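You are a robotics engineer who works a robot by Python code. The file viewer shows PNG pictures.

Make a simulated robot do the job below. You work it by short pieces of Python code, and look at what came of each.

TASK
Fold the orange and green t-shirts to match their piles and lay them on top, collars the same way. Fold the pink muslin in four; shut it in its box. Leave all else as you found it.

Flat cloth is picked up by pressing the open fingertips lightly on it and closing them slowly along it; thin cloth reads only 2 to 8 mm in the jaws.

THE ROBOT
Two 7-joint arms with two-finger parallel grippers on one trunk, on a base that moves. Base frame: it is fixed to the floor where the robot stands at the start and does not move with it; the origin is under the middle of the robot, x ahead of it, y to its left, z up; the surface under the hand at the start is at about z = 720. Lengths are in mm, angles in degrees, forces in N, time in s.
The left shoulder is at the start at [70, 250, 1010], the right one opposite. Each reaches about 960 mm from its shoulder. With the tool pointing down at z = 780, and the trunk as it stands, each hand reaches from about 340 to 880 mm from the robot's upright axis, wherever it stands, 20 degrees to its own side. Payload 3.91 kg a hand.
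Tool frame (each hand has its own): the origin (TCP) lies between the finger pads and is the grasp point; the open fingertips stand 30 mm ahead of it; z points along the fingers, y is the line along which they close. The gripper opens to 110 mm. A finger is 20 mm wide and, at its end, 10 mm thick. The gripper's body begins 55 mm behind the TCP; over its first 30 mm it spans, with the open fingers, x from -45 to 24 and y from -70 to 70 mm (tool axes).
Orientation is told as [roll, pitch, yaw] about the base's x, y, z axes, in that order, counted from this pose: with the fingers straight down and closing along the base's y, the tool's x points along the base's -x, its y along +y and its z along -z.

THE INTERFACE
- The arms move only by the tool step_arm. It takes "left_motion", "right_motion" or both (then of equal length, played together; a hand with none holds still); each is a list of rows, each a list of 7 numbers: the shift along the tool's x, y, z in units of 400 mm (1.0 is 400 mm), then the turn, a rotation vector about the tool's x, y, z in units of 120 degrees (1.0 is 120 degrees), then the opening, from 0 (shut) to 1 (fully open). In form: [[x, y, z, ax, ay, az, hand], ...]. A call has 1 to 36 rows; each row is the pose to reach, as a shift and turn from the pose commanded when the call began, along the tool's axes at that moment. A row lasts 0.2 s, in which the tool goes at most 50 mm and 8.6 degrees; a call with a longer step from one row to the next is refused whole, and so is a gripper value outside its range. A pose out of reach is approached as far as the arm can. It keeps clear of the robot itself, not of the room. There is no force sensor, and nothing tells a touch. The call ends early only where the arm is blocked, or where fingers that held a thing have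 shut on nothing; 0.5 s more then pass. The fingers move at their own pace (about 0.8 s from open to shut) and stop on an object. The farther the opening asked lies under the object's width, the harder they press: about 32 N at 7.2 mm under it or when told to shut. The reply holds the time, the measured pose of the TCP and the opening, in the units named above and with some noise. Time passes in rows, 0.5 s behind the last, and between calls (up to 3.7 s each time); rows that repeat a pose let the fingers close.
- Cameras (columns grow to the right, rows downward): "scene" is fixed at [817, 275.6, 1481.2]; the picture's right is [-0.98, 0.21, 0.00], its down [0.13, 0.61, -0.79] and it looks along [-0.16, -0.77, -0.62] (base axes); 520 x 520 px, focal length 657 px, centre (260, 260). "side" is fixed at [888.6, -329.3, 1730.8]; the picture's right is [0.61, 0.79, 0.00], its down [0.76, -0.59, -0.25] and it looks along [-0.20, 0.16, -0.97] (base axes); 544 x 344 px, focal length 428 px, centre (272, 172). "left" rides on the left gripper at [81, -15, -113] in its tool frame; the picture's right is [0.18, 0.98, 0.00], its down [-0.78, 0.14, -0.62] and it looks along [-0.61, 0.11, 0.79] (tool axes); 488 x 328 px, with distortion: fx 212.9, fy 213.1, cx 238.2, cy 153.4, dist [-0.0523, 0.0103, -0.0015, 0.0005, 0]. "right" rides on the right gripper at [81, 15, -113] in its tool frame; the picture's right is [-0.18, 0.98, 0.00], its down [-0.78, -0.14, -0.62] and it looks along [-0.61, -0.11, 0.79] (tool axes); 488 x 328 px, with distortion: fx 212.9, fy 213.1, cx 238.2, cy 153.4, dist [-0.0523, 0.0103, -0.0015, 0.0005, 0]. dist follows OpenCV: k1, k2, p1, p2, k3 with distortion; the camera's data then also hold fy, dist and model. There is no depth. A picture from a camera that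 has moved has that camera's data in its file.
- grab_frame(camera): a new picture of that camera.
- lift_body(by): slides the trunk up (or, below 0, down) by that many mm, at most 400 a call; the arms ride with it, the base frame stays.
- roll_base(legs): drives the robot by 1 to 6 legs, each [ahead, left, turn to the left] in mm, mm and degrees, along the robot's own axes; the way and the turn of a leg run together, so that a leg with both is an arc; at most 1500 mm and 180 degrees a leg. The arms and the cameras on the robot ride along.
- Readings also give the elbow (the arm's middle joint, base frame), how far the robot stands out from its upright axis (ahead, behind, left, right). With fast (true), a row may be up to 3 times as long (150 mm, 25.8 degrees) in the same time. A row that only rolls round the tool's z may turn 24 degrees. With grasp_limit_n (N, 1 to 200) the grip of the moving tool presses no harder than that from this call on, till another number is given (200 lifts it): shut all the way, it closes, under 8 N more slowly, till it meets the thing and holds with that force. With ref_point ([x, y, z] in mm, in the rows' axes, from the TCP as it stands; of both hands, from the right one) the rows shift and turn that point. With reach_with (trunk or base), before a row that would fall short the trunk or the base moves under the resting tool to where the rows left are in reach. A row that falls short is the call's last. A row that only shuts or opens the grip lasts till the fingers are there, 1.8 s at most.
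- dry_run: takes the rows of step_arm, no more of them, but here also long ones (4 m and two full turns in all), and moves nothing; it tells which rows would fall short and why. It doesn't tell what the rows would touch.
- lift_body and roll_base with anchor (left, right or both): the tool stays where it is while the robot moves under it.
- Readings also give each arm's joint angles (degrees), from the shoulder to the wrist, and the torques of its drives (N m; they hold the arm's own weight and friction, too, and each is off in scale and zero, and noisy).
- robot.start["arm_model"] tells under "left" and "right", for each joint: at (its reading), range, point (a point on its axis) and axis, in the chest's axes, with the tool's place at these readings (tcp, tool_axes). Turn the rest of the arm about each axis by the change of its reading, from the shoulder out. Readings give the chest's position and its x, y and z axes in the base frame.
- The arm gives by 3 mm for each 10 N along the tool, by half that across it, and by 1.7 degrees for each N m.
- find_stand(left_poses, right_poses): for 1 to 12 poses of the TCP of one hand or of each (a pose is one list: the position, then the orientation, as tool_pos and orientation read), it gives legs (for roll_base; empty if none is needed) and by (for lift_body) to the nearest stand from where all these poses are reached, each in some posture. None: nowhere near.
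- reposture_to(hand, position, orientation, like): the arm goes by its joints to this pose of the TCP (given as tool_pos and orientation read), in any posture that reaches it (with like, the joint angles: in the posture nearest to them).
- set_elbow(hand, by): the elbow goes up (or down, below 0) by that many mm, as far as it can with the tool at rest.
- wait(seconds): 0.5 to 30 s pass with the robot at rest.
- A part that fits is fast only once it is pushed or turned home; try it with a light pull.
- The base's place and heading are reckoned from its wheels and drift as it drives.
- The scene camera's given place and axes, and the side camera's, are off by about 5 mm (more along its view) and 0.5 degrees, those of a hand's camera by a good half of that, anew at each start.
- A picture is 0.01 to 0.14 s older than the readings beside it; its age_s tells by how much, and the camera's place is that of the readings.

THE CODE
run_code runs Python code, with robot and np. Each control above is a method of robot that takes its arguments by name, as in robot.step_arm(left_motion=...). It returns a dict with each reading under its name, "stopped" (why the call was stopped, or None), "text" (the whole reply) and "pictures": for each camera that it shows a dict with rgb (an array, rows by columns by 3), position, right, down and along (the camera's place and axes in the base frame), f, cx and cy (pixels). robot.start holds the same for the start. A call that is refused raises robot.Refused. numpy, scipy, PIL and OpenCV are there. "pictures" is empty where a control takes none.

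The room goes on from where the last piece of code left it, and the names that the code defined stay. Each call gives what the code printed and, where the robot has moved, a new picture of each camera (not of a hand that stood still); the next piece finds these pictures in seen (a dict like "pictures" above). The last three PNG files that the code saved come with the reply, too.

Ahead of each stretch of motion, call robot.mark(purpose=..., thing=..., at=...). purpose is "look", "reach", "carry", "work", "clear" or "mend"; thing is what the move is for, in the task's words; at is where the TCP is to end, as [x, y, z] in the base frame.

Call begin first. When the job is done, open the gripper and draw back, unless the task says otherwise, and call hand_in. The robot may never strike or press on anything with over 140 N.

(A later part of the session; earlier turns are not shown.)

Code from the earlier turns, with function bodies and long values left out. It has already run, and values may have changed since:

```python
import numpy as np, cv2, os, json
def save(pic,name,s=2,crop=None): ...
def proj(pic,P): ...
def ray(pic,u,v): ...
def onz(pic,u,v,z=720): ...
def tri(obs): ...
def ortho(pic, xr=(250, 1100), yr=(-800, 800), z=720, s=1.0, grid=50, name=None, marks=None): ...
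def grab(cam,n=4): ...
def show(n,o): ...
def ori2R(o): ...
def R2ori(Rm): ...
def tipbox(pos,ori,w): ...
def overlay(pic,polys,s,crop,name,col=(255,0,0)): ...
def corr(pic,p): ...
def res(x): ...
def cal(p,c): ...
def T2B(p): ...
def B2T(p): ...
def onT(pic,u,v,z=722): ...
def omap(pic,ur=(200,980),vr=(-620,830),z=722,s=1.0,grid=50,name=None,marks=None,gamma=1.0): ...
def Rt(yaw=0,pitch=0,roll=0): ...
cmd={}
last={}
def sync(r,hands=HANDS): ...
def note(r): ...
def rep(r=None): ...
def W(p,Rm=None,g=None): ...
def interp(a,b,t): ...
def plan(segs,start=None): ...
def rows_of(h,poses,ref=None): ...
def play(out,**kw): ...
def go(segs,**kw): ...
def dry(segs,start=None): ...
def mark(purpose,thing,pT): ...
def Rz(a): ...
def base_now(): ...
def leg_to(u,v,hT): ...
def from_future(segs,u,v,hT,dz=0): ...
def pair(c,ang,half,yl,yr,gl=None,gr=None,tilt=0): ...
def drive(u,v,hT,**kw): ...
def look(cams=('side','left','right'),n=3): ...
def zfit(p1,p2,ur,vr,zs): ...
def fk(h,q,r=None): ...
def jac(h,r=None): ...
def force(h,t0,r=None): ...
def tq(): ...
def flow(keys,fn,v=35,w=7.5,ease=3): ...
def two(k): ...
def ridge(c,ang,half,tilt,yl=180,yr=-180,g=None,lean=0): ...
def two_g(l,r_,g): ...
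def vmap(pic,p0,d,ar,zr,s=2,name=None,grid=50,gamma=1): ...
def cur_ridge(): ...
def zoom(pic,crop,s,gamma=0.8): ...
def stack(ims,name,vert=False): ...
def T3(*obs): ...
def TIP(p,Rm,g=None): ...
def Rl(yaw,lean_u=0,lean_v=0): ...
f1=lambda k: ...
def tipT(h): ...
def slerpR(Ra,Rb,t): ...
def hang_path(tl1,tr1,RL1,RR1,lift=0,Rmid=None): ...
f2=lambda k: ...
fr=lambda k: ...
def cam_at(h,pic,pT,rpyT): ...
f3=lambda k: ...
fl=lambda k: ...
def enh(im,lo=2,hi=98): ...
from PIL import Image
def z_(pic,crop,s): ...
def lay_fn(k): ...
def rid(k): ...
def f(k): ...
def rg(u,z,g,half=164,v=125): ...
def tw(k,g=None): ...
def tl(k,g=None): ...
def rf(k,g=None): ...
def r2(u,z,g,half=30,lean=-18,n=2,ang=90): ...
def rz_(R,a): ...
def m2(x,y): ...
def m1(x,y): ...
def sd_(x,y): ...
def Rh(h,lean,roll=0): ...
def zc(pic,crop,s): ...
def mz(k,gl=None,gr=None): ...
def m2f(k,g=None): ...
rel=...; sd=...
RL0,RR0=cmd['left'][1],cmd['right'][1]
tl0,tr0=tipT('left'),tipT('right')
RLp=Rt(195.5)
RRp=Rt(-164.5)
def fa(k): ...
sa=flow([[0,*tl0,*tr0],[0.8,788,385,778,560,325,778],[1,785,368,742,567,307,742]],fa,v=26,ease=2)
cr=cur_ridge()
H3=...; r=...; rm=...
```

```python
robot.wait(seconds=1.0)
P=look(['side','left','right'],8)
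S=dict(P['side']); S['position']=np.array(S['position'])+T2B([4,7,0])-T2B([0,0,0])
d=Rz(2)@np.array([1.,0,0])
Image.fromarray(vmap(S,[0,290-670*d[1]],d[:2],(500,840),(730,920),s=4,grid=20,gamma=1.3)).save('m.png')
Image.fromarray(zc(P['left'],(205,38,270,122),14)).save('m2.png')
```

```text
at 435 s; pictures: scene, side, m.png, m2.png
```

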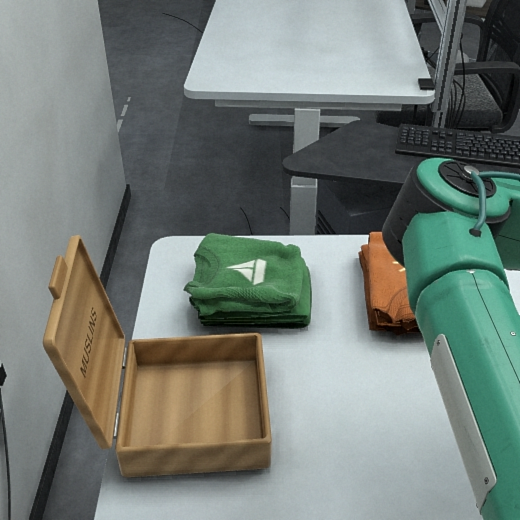

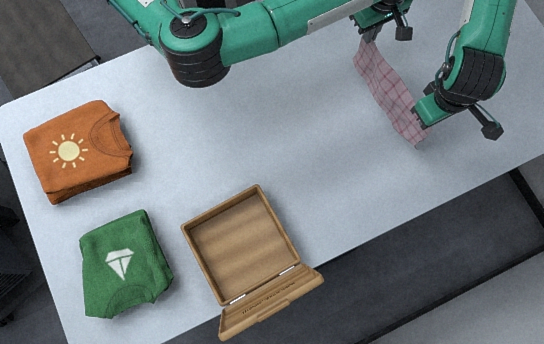

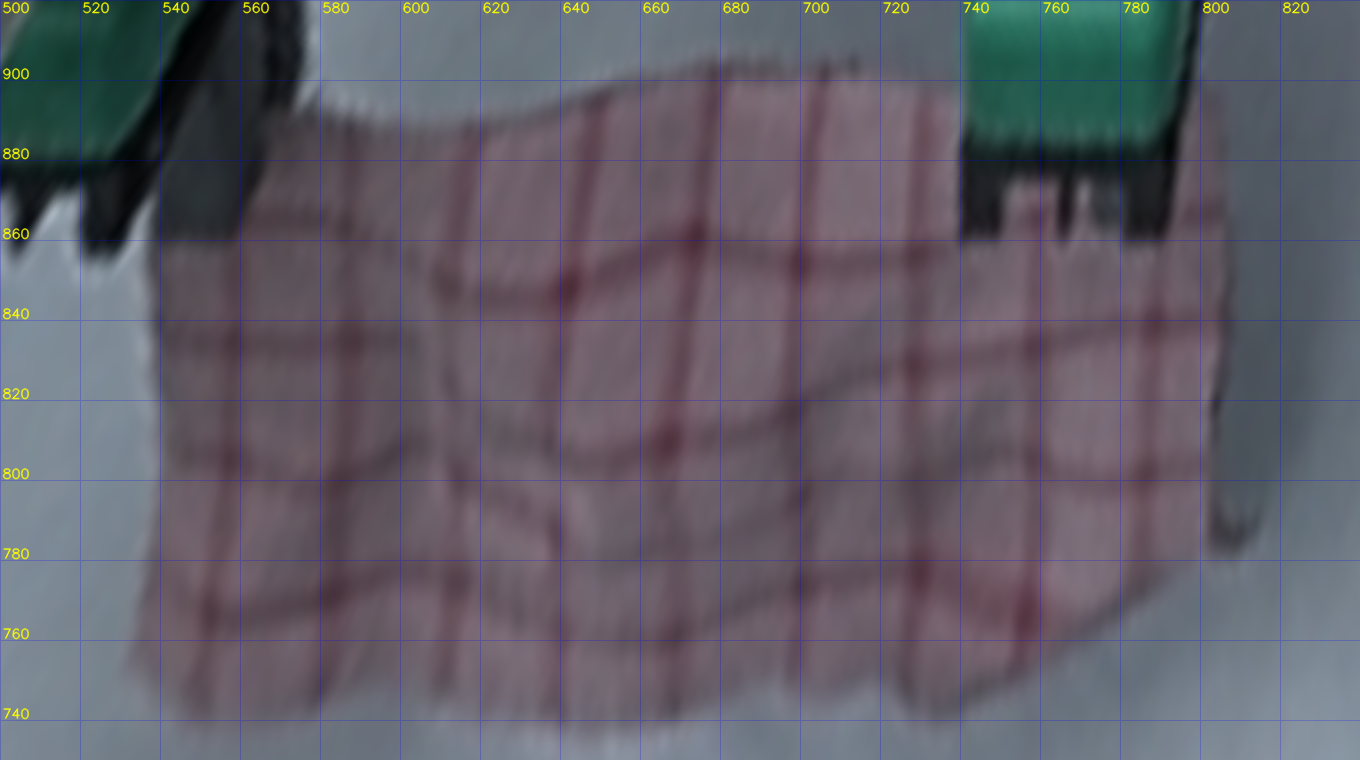

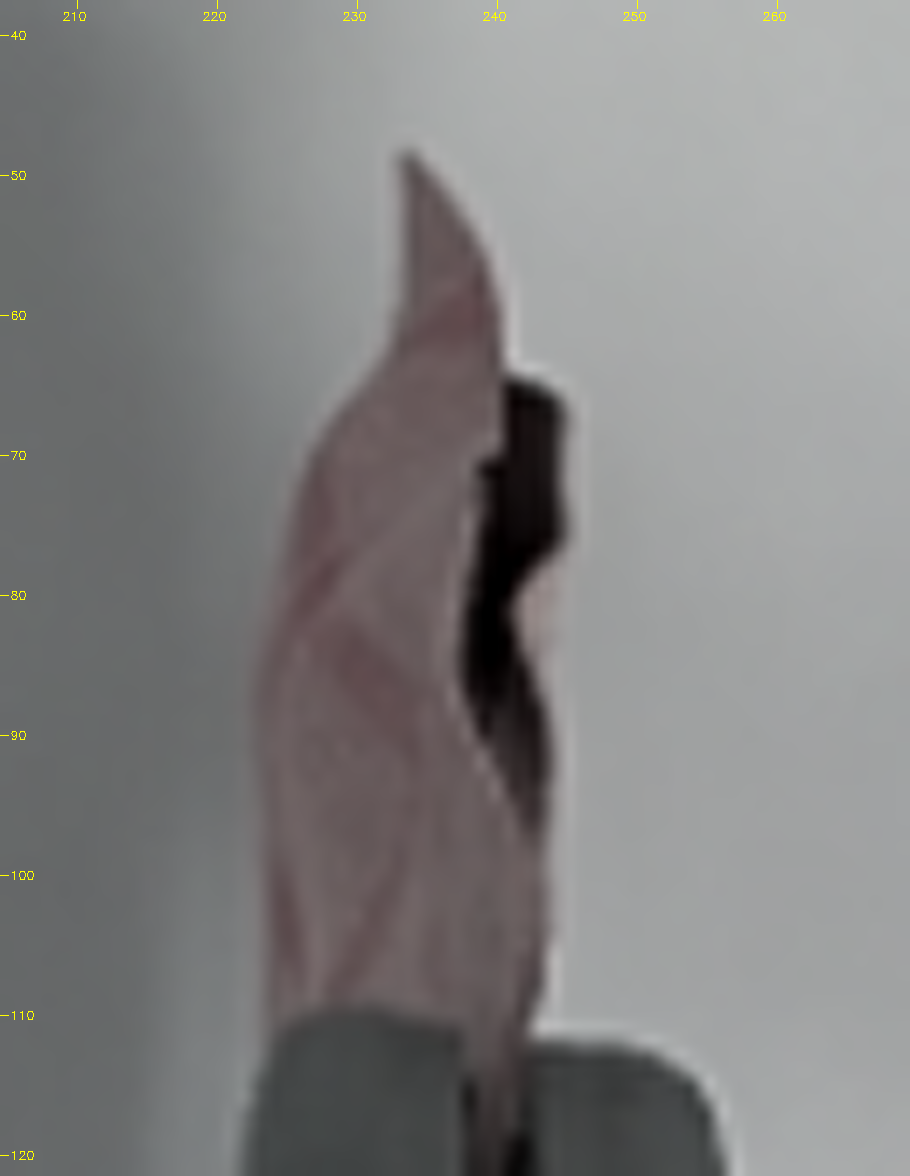

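```python
hf=H3[4]
keys=[H3,[670,282,850,1,hf,0,0],[670,243,815,0,hf,0,0],[670,192,770,0,hf,0,0],[670,146,730,0,hf,0,0]]
sd=flow(keys,rm,v=18)
def r3(v,z,g,n): return rm([670,v,z,0,hf,0,0],g)|{'n':n}
rel=[r3(141,730,12,2),r3(135,731,24,2),r3(131,740,30,1),r3(130,760,34,2),{'left':TIP([800,175,805],Rt(180),34),'right':TIP([560,120,810],Rt(-180),34),'n':3}]
r=dry(sd+rel)
if 'every row' in r['text']:
    mark('work','pink muslin first fold',[670,146,760])
    r=go(sd)
    mark('clear','pink muslin',[680,148,837])
    r=go(rel)
    P=look(['side','left','right'],4)
    Image.fromarray(omap(P['side'],(500,850),(90,330),s=3.4,grid=20)).save('m.png')
    Image.fromarray(zc(P['left'],(90,40,300,180),7)).save('m2.png')
```

```text
26 rows: every row is in reach
left T [785.9 145.7 760.2] rpy [ 0.000e+00 -1.000e-01 -1.799e+02] w 2.1 err [-0.4 -0.3  0.2] q [102, 16, -118, 76, -73, 70, 54] elb [ 561.  416. 1077.]
right T [554.4 146.4 759.4] rpy [-2.000e-01 -1.000e-01 -1.797e+02] w 2.1 err [ 0.6  0.4 -0.6] q [96, 8, -104, 106, -88, 76, 97] elb [ 578. -213. 1042.]
 t 439.8 stopped None base [119.7, 43.6, -11.7] chest z 1007.7
left T [800.1 174.9 835.1] rpy [ 2.000e-01 -1.000e-01 -1.799e+02] w 34.0 err [ 0.1 -0.1  0.1] q [107, 20, -116, 75, -69, 76, 50] elb [ 547.  436. 1112.]
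right T [559.5 119.6 839.7] rpy [-1.000e-01  3.000e-01  1.799e+02] w 34.3 err [-0.5 -0.4 -0.3] q [102, 12, -98, 109, -81, 81, 95] elb [ 568. -247. 1086.]
 t 442.3 stopped None base [119.7, 43.6, -11.7] chest z 1007.7
at 442 s; pictures: scene, right, left, side, m.png, m2.png
```

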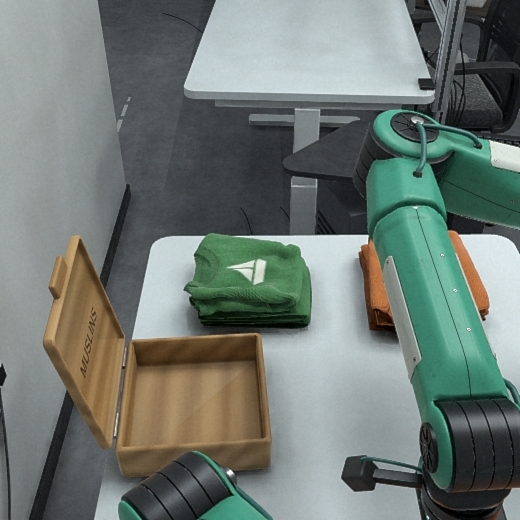

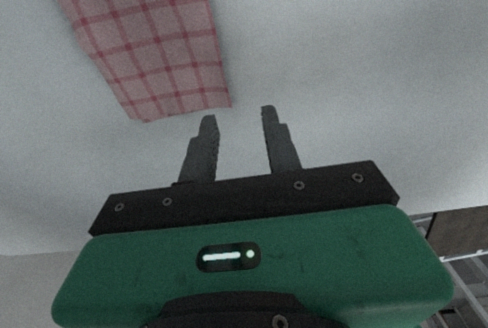

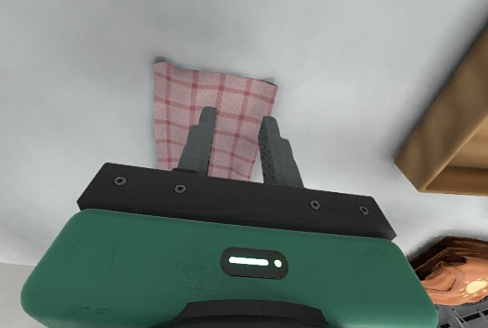

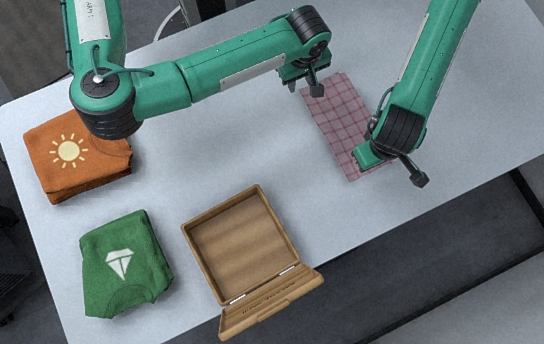

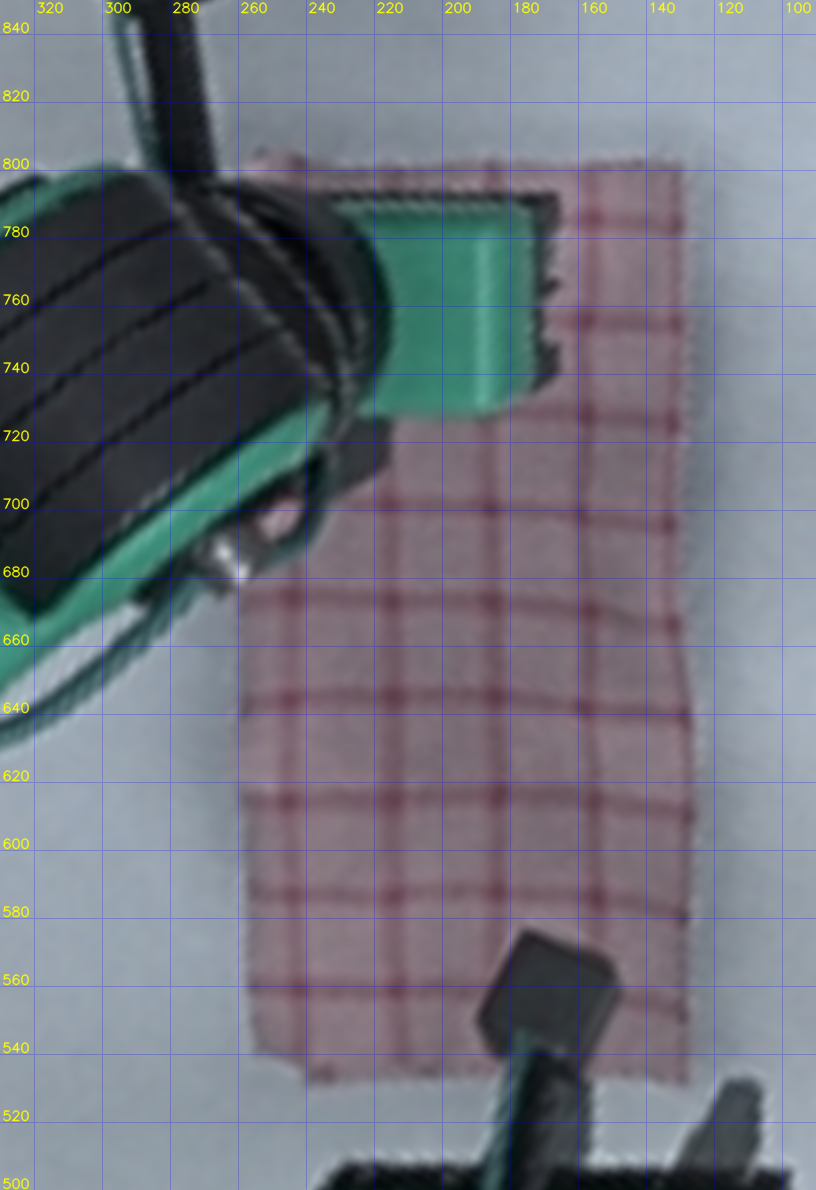

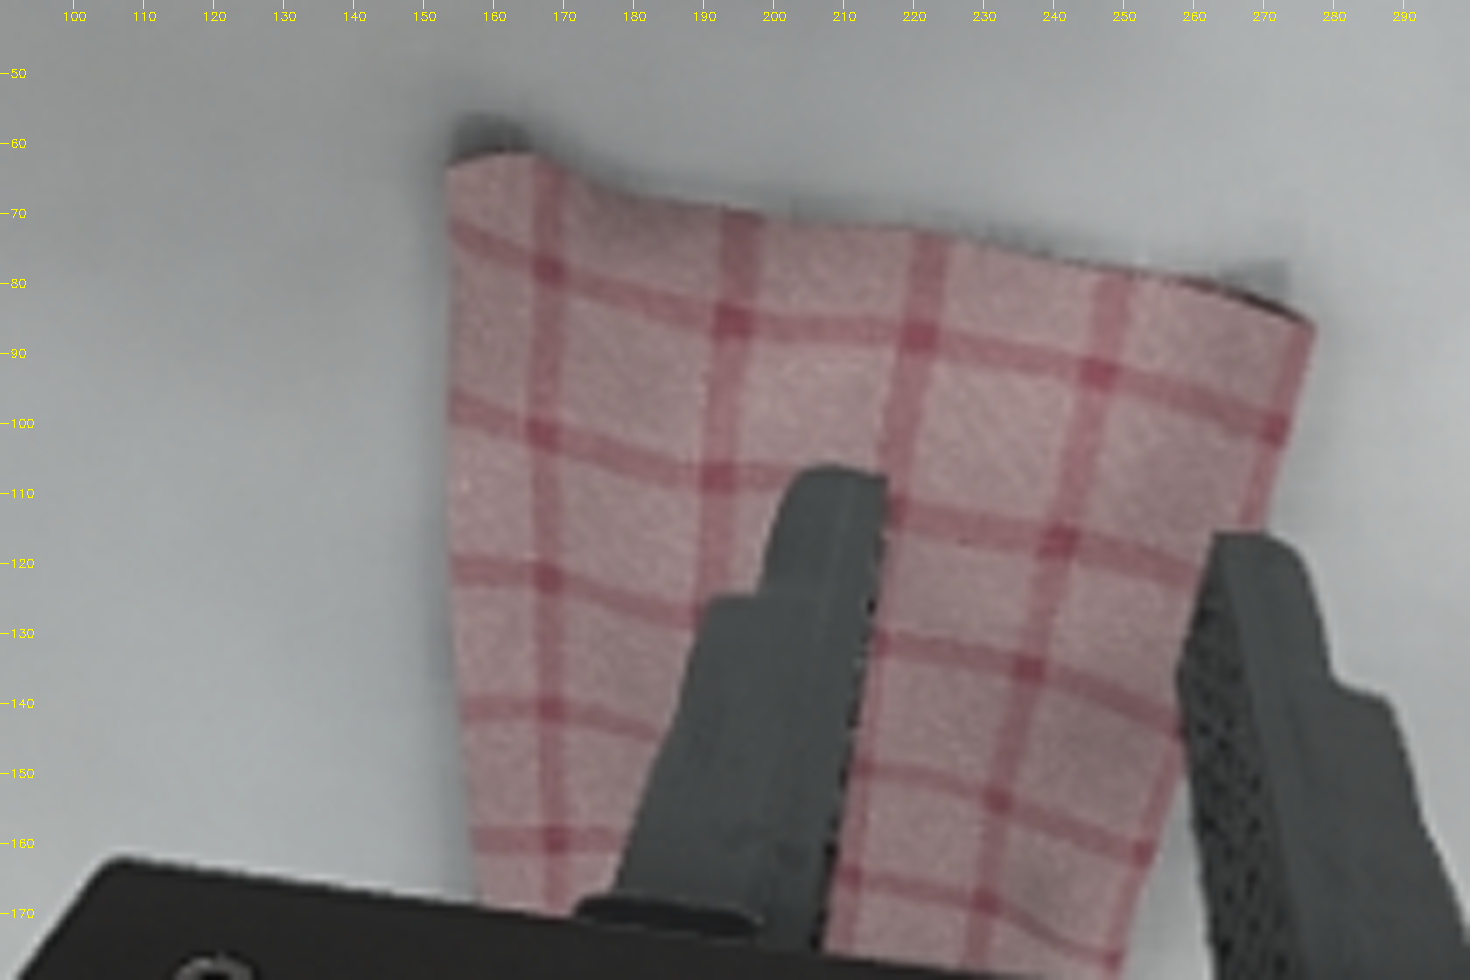

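```python
P=look(['scene','side','left','right'],3)
print({k:v['rgb'].shape for k,v in P.items()})
from PIL import Image
Image.fromarray(P['left']['rgb'].astype(np.uint8)).resize((976,656),Image.LANCZOS).save('l.png')
Image.fromarray(P['scene']['rgb'].astype(np.uint8)).resize((1040,1040),Image.LANCZOS).save('s.png')
Image.fromarray(P['side']['rgb'].astype(np.uint8)).resize((1088,688),Image.LANCZOS).save('d.png')
```

```text
{'scene': (520, 520, 3), 'side': (344, 544, 3), 'left': (328, 488, 3), 'right': (328, 488, 3)}
at 442 s; pictures: l.png, s.png, d.png
```

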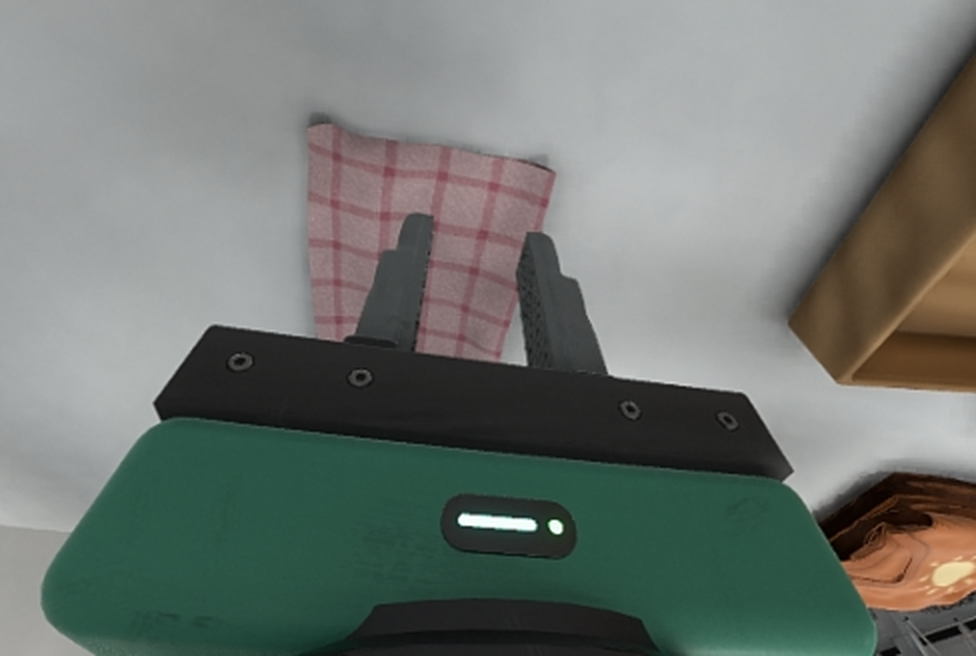

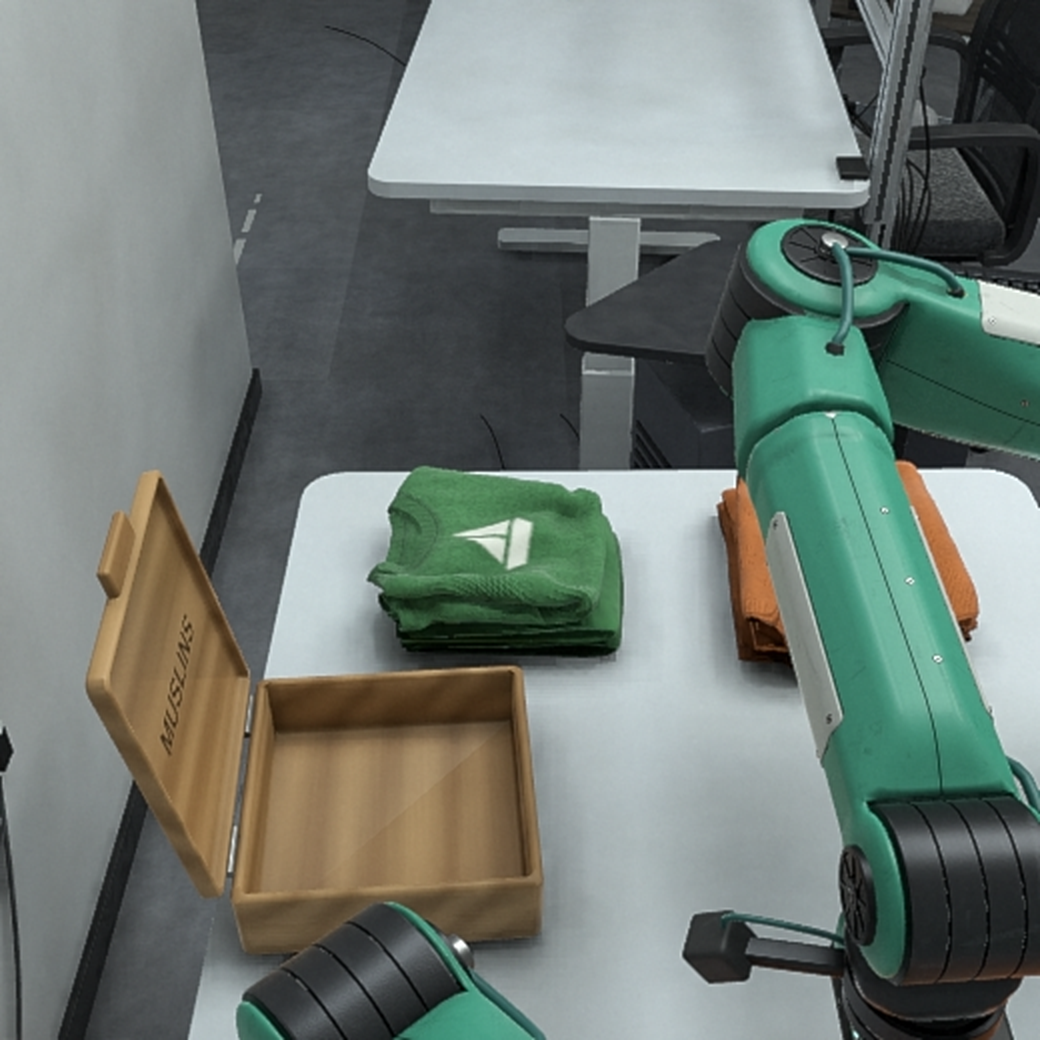

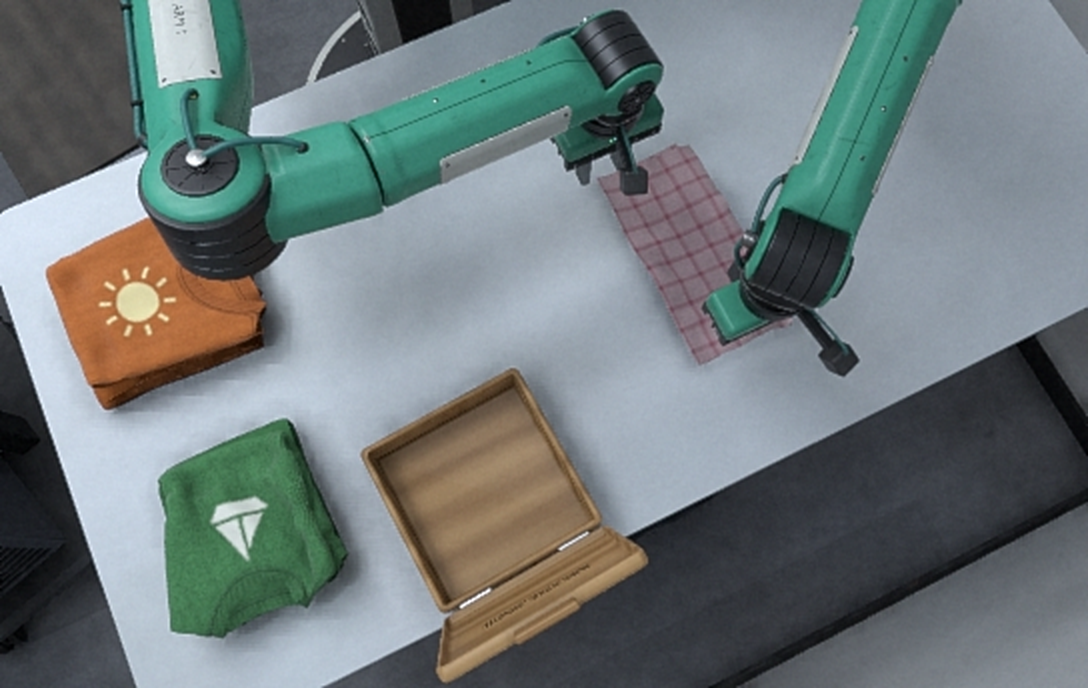

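```python
P=look(['side','left','right'],8)
Image.fromarray(zc(P['left'],(140,45,295,150),7)).save('l.png')
Image.fromarray(np.hstack([omap(P['left'],(640,840),(100,300),z=723,s=3.2),omap(P['right'],(500,700),(100,300),z=723,s=3.2)])).save('m.png')
Image.fromarray(P['right']['rgb'].astype(np.uint8)).resize((976,656),Image.LANCZOS).save('r.png')
```

```text
at 442 s; pictures: l.png, m.png, r.png
```

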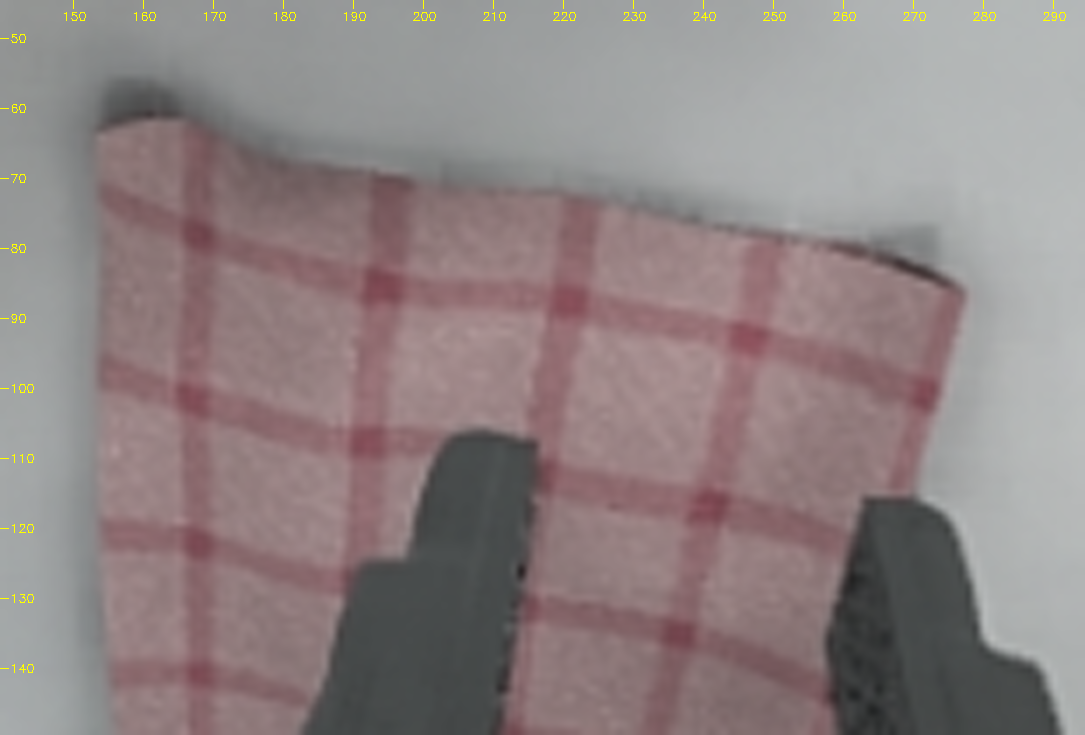

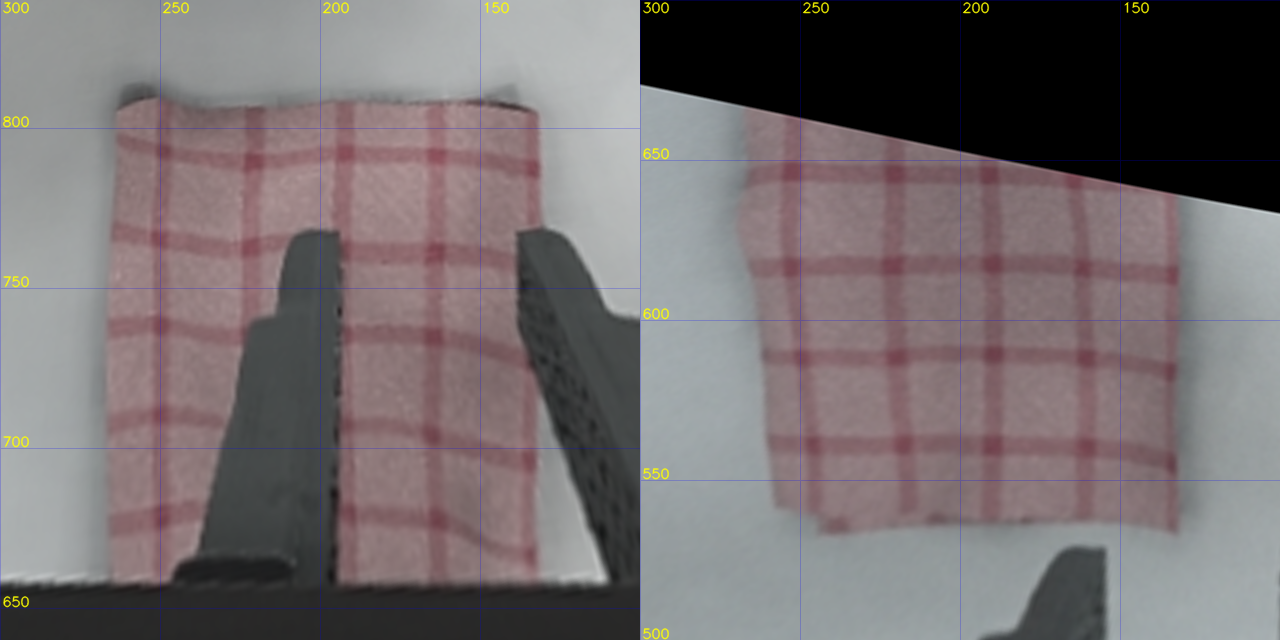

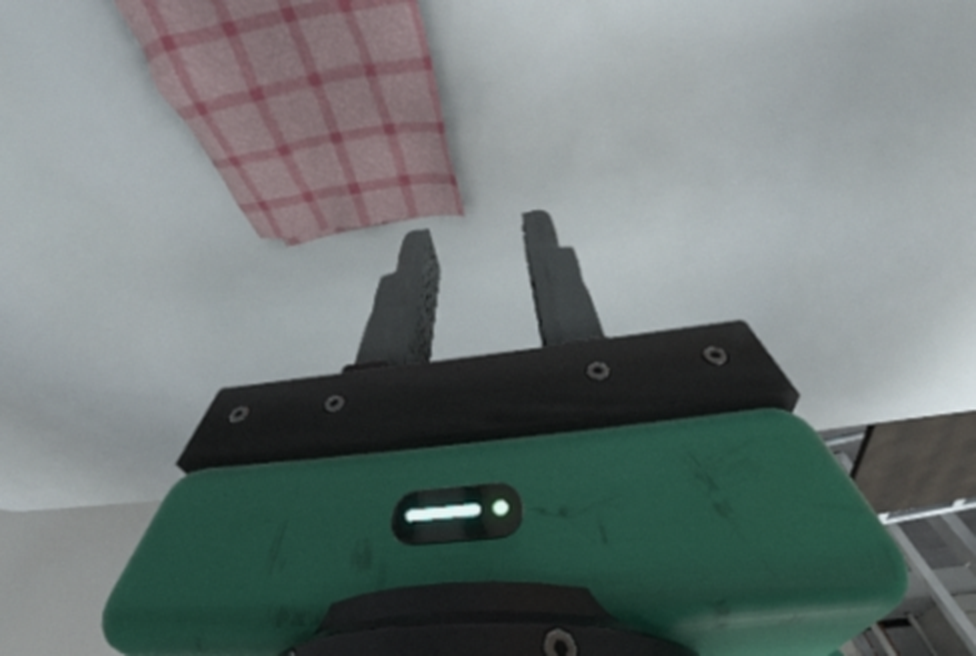

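```python
a=zc(P['right'],(105,70,245,135),8)
a=np.clip((a.astype(float)-70)*2.2,0,255).astype(np.uint8)
Image.fromarray(a).save('r.png')
a=omap(P['side'],(500,840),(90,310),z=723,s=3.0)
Image.fromarray(a).save('m.png')
for h in ('left','right'): print(h,B2T(P[h]['position']))
```

```text
left [880.2605529 189.8654761 948.       ]
right [639.5794132 104.3564766 952.       ]
at 442 s; pictures: r.png, m.png
```

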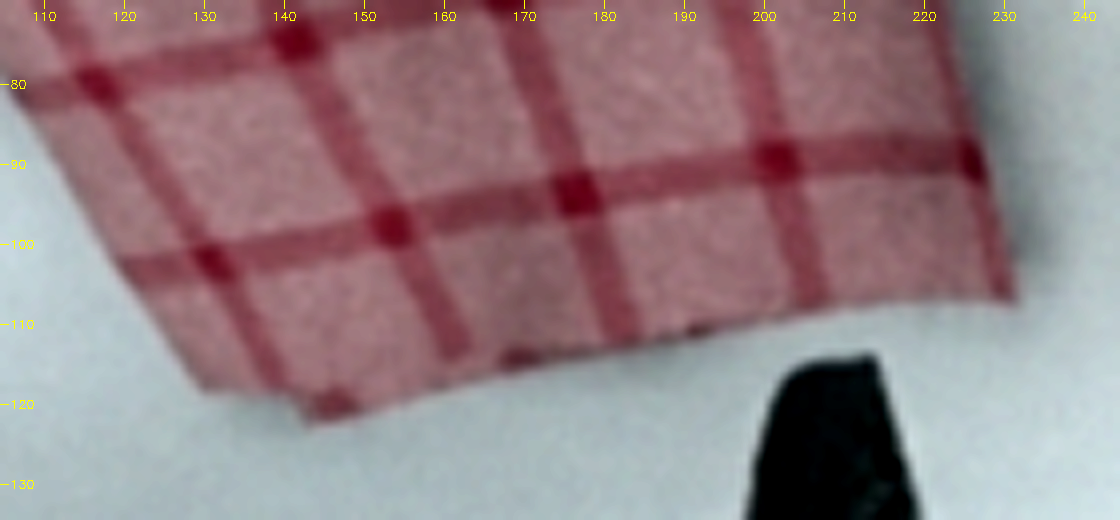

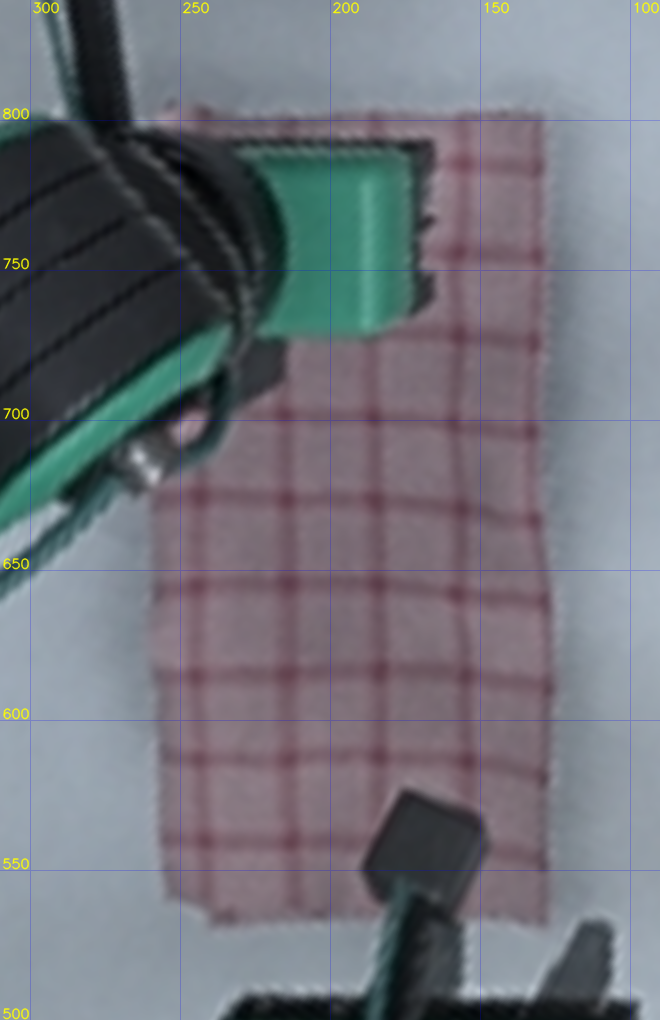

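```python
K0=[675,199,748,90,35,20,0]
tgt=rf(K0,34)
L0,R0_=cmd['left'],cmd['right']
tl0,tr0=tipT('left'),tipT('right')
def fn(k):
    t=k[0]
    out={}
    for h,p0,Rs,sg in (('left',tl0,L0[1],1),('right',tr0,R0_[1],-1)):
        p1=np.array([K0[0],K0[1]+sg*K0[4],K0[2]]); pm=np.array([K0[0]+sg*25,K0[1]+sg*(K0[4]+45),810.])
        p=(1-t)**2*p0+2*t*(1-t)*pm+t*t*p1
        out[h]=TIP(p,slerpR(Rs,tgt[h][1],min(1,t*1.08)),34)
    return out
segsA=flow([[0],[1]],fn,v=30,w=8,ease=2)
r=dry(segsA)
later=[rf([675,199,721.5,90,35,20,0],0),rf([675,199,900,90,35,20,0],0),rf([780,-60,930,92,35,20,-10],0),rf([890,-160,900,94,35,20,-22],0),rf([890,-160,850,94,35,20,-22],0),rf([830,-163,810,94,35,20,-15],0),rf([778,-167,736,94,35,20,-5],0),rf([775,-167,830,94,45,20,0],34)]
r=dry(segsA+later)
```

```text
14 rows: every row is in reach
39 rows: every row is in reach
at 442 s; pictures: scene, side
```

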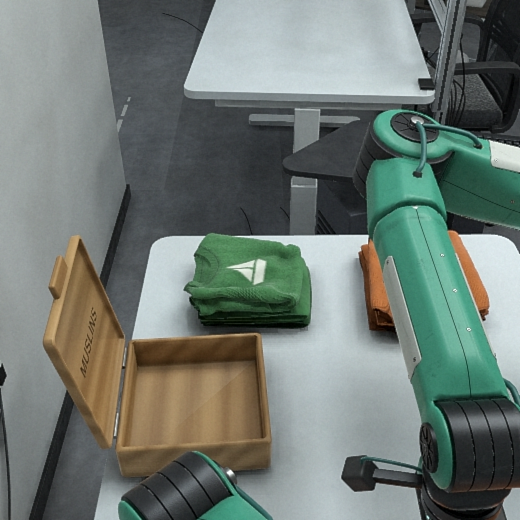

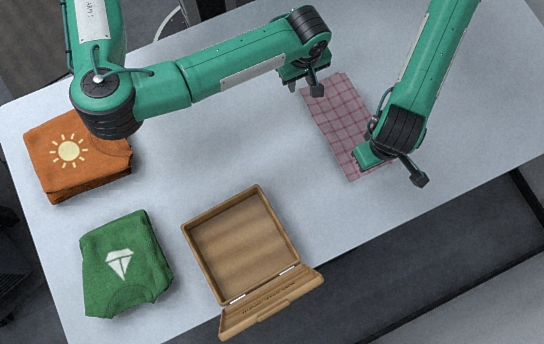

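```python
mark('reach','pink muslin',[675,199,751])
r=go(segsA)
P=look(['left','right'],4)
mk=[(675,234),(675,164)]
Image.fromarray(np.hstack([omap(P['left'],(510,840),(100,300),z=724,s=2.6,marks=mk),omap(P['right'],(510,840),(100,300),z=724,s=2.6,marks=mk)])).save('m.png')
Image.fromarray(P['left']['rgb']).resize((976,656),Image.LANCZOS).save('l.png')
```

```text
left T [674.5 244.1 776.1] rpy [  0.2 -20.  -90.1] w 34.0 err [-0.5 -0.2 -0.1] q [112, 42, -128, 106, -65, 48, 138] elb [ 467.  577. 1113.]
right T [674.8 154.3 775.5] rpy [ -0.2  19.8 -90. ] w 34.3 err [-0.2  0.5 -0.7] q [88, 15, -95, 92, -88, 65, -14] elb [ 572. -266.  993.]
 t 445.6 stopped None base [119.7, 43.6, -11.7] chest z 1009.0
at 446 s; pictures: scene, right, left, side, m.png, l.png
```

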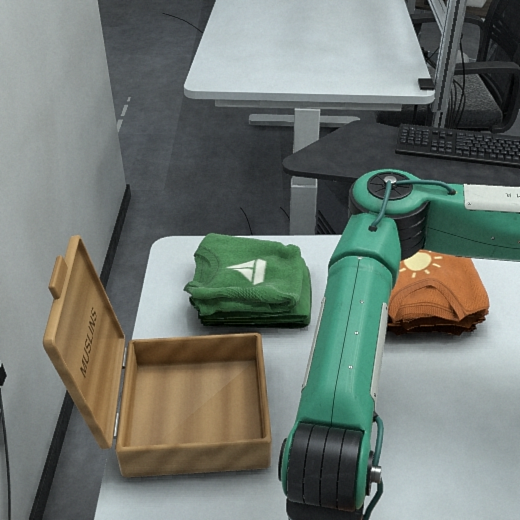

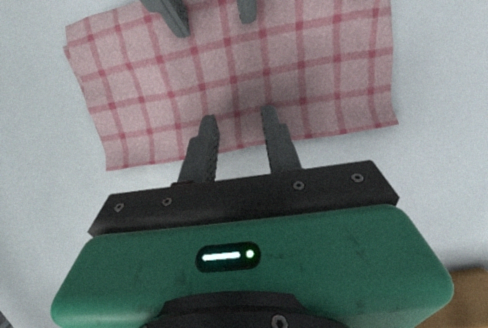

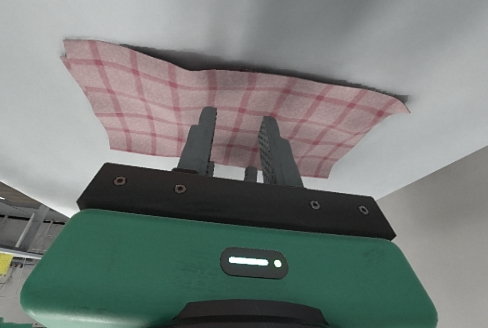

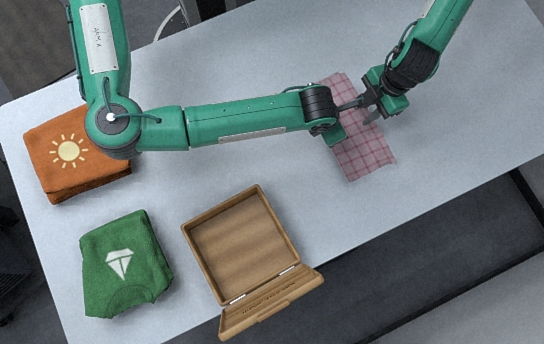

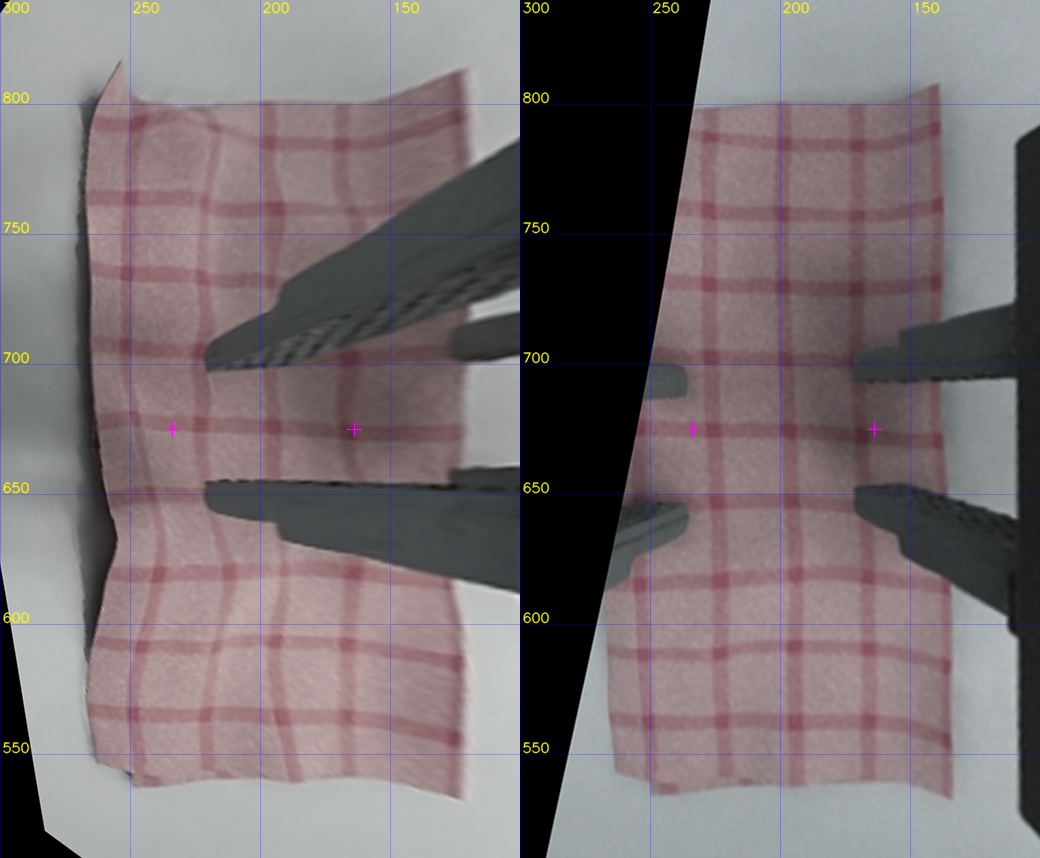

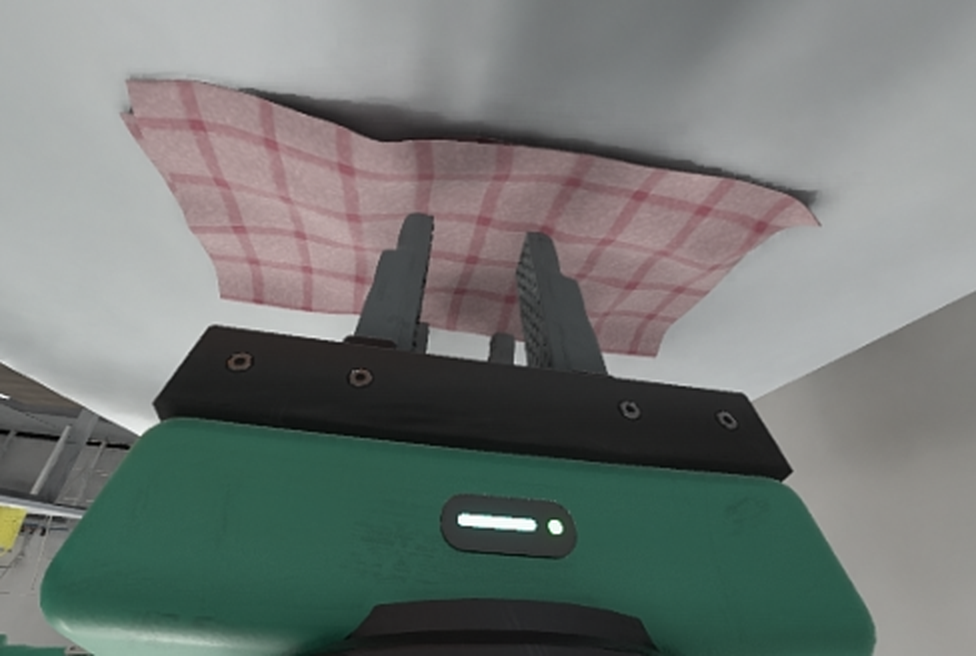

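```python
P=look(['left','right'],10)
a=zc(P['left'],(50,25,250,110),6); b=zc(P['left'],(220,50,420,135),6)
g=lambda a:((a/255.)**0.55*255).astype(np.uint8)
Image.fromarray(np.vstack([g(a),g(b)])).save('l.png')
print(B2T(P['left']['position']),B2T(P['right']['position']))
```

```text
[658.80116418 358.30222729 854.9       ] [689.83616109 191.61218869 908.4       ]
at 446 s; pictures: l.png
```

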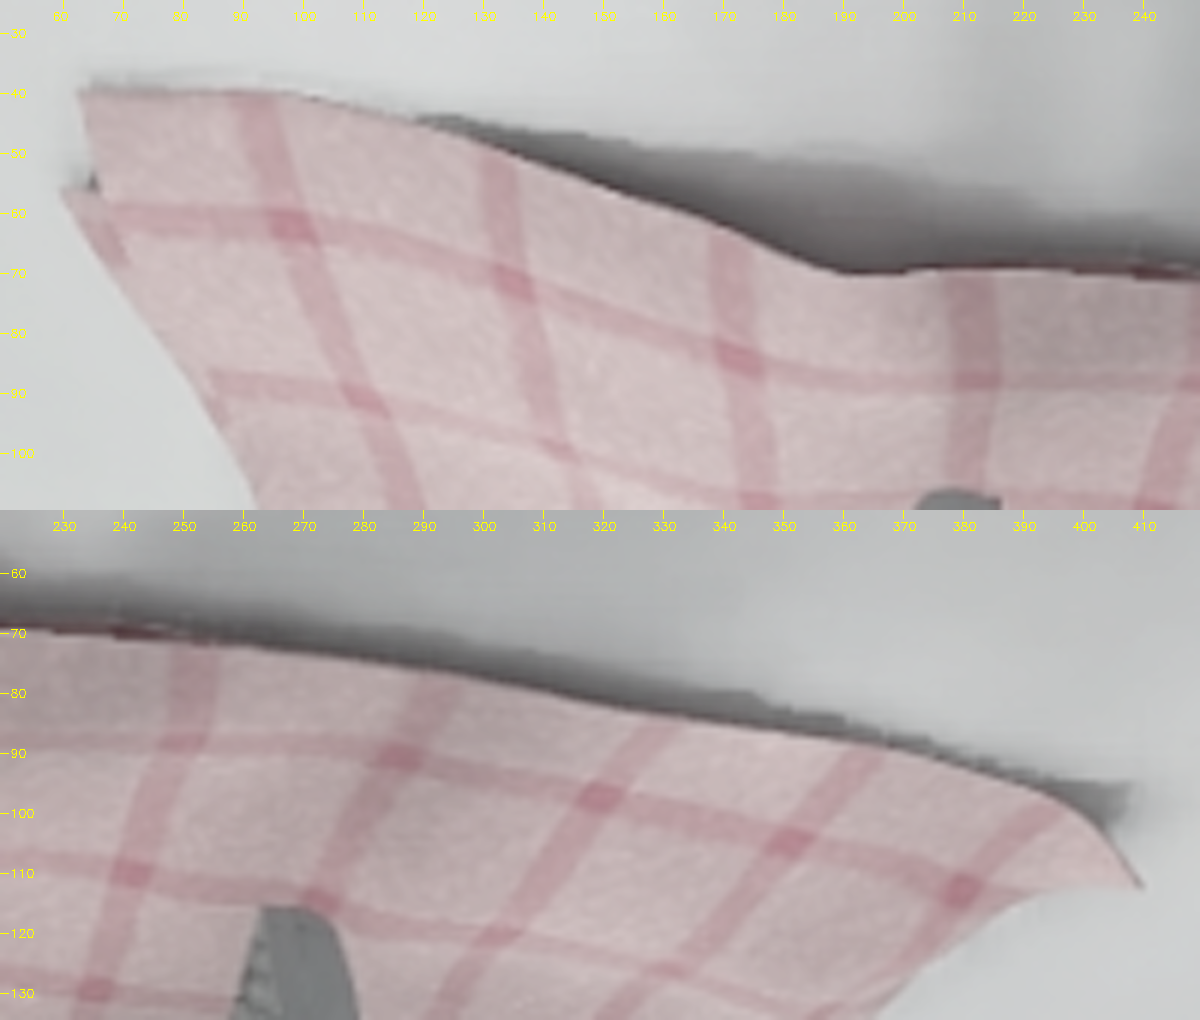

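```python
K1=[675,199,721,90,35,20,0]
mark('reach','pink muslin',[675,199,749])
segs=[rf([675,199,732,90,35,20,0],34)|{'n':1},rf([675,199,724,90,35,20,0],34)|{'n':1},rf(K1,34)|{'n':2},rf(K1,0)|{'n':8},rf(K1,0)|{'n':2}]
r=go(segs)
P=look(['left','right'],3)
Image.fromarray(np.vstack([np.array(Image.fromarray(P[h]['rgb'][:230]).resize((976,460),Image.LANCZOS)) for h in ('left','right')])).save('l.png')
```

```text
left T [674.9 244.6 752.6] rpy [  0.3 -20.4 -90.4] w 2.1 err [-0.1  0.3  3.4] q [108, 43, -125, 106, -68, 48, 138] elb [ 472.  580. 1089.]
right T [674.6 154.3 754.6] rpy [  0.4  20.4 -90. ] w 3.9 err [-0.4  0.6  5.4] q [86, 15, -96, 92, -90, 63, -14] elb [ 571. -266.  980.]
 t 453.7 stopped None base [119.7, 43.6, -11.7] chest z 1007.9
at 454 s; pictures: scene, right, left, side, l.png
```

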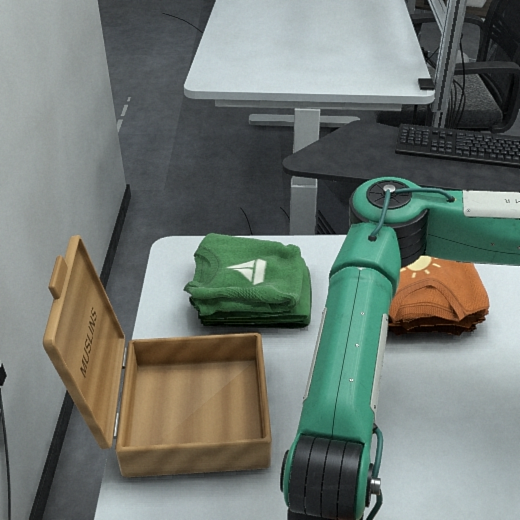

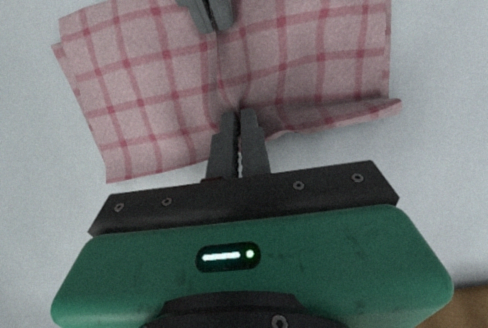

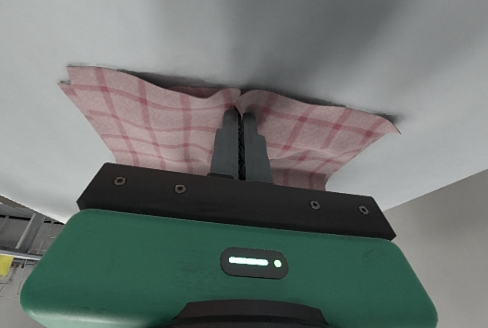

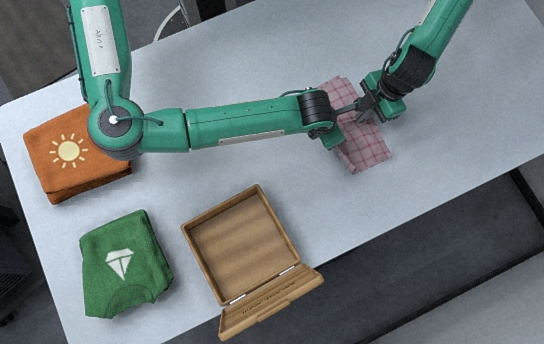

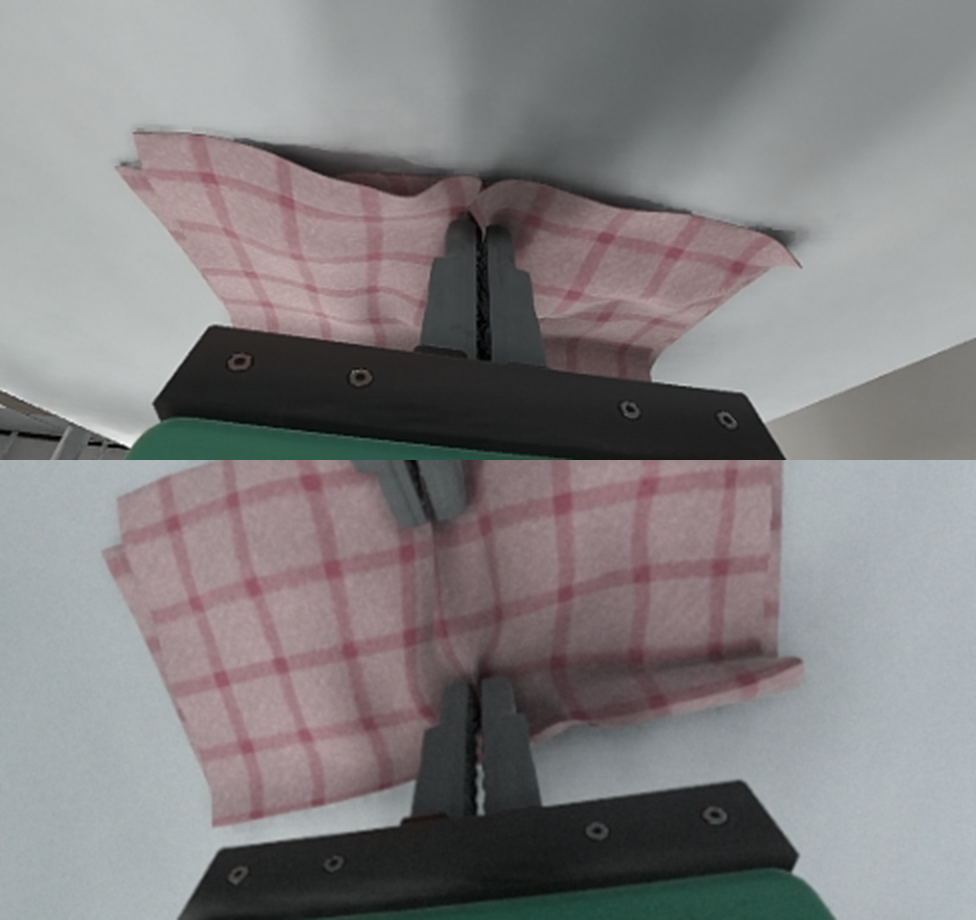

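```python
RLp,RRp=rf(K1)['left'][1],rf(K1)['right'][1]
mark('mend','pink muslin',[675,244,748])
segs=[{'left':TIP([675,234,728],RLp,20),'right':TIP([675,164,729],RRp,0),'n':1},
      {'left':TIP([675,234,738],RLp,42),'right':TIP([675,164,744],RRp,0),'n':2},
      {'left':TIP([675,234,738],RLp,42),'n':1}]
r=go(segs)
P=look(['left','right'],5)
Image.fromarray(np.vstack([np.array(Image.fromarray(P[h]['rgb'][:230]).resize((1220,575),Image.LANCZOS)) for h in ('left','right')])).save('l.png')
```

```text
left T [675.  244.7 765.9] rpy [  0.1 -20.  -90.3] w 42.1 err [-0.   0.4 -0.3] q [109, 43, -125, 106, -68, 50, 139] elb [ 468.  581. 1096.]
right T [675.1 154.2 771.5] rpy [  0.2  20.1 -90.1] w 2.1 err [ 0.1  0.5 -0.7] q [88, 15, -95, 92, -88, 65, -14] elb [ 571. -267.  989.]
 t 454.8 stopped None base [119.7, 43.6, -11.7] chest z 1007.6
at 455 s; pictures: scene, right, left, side, l.png
```

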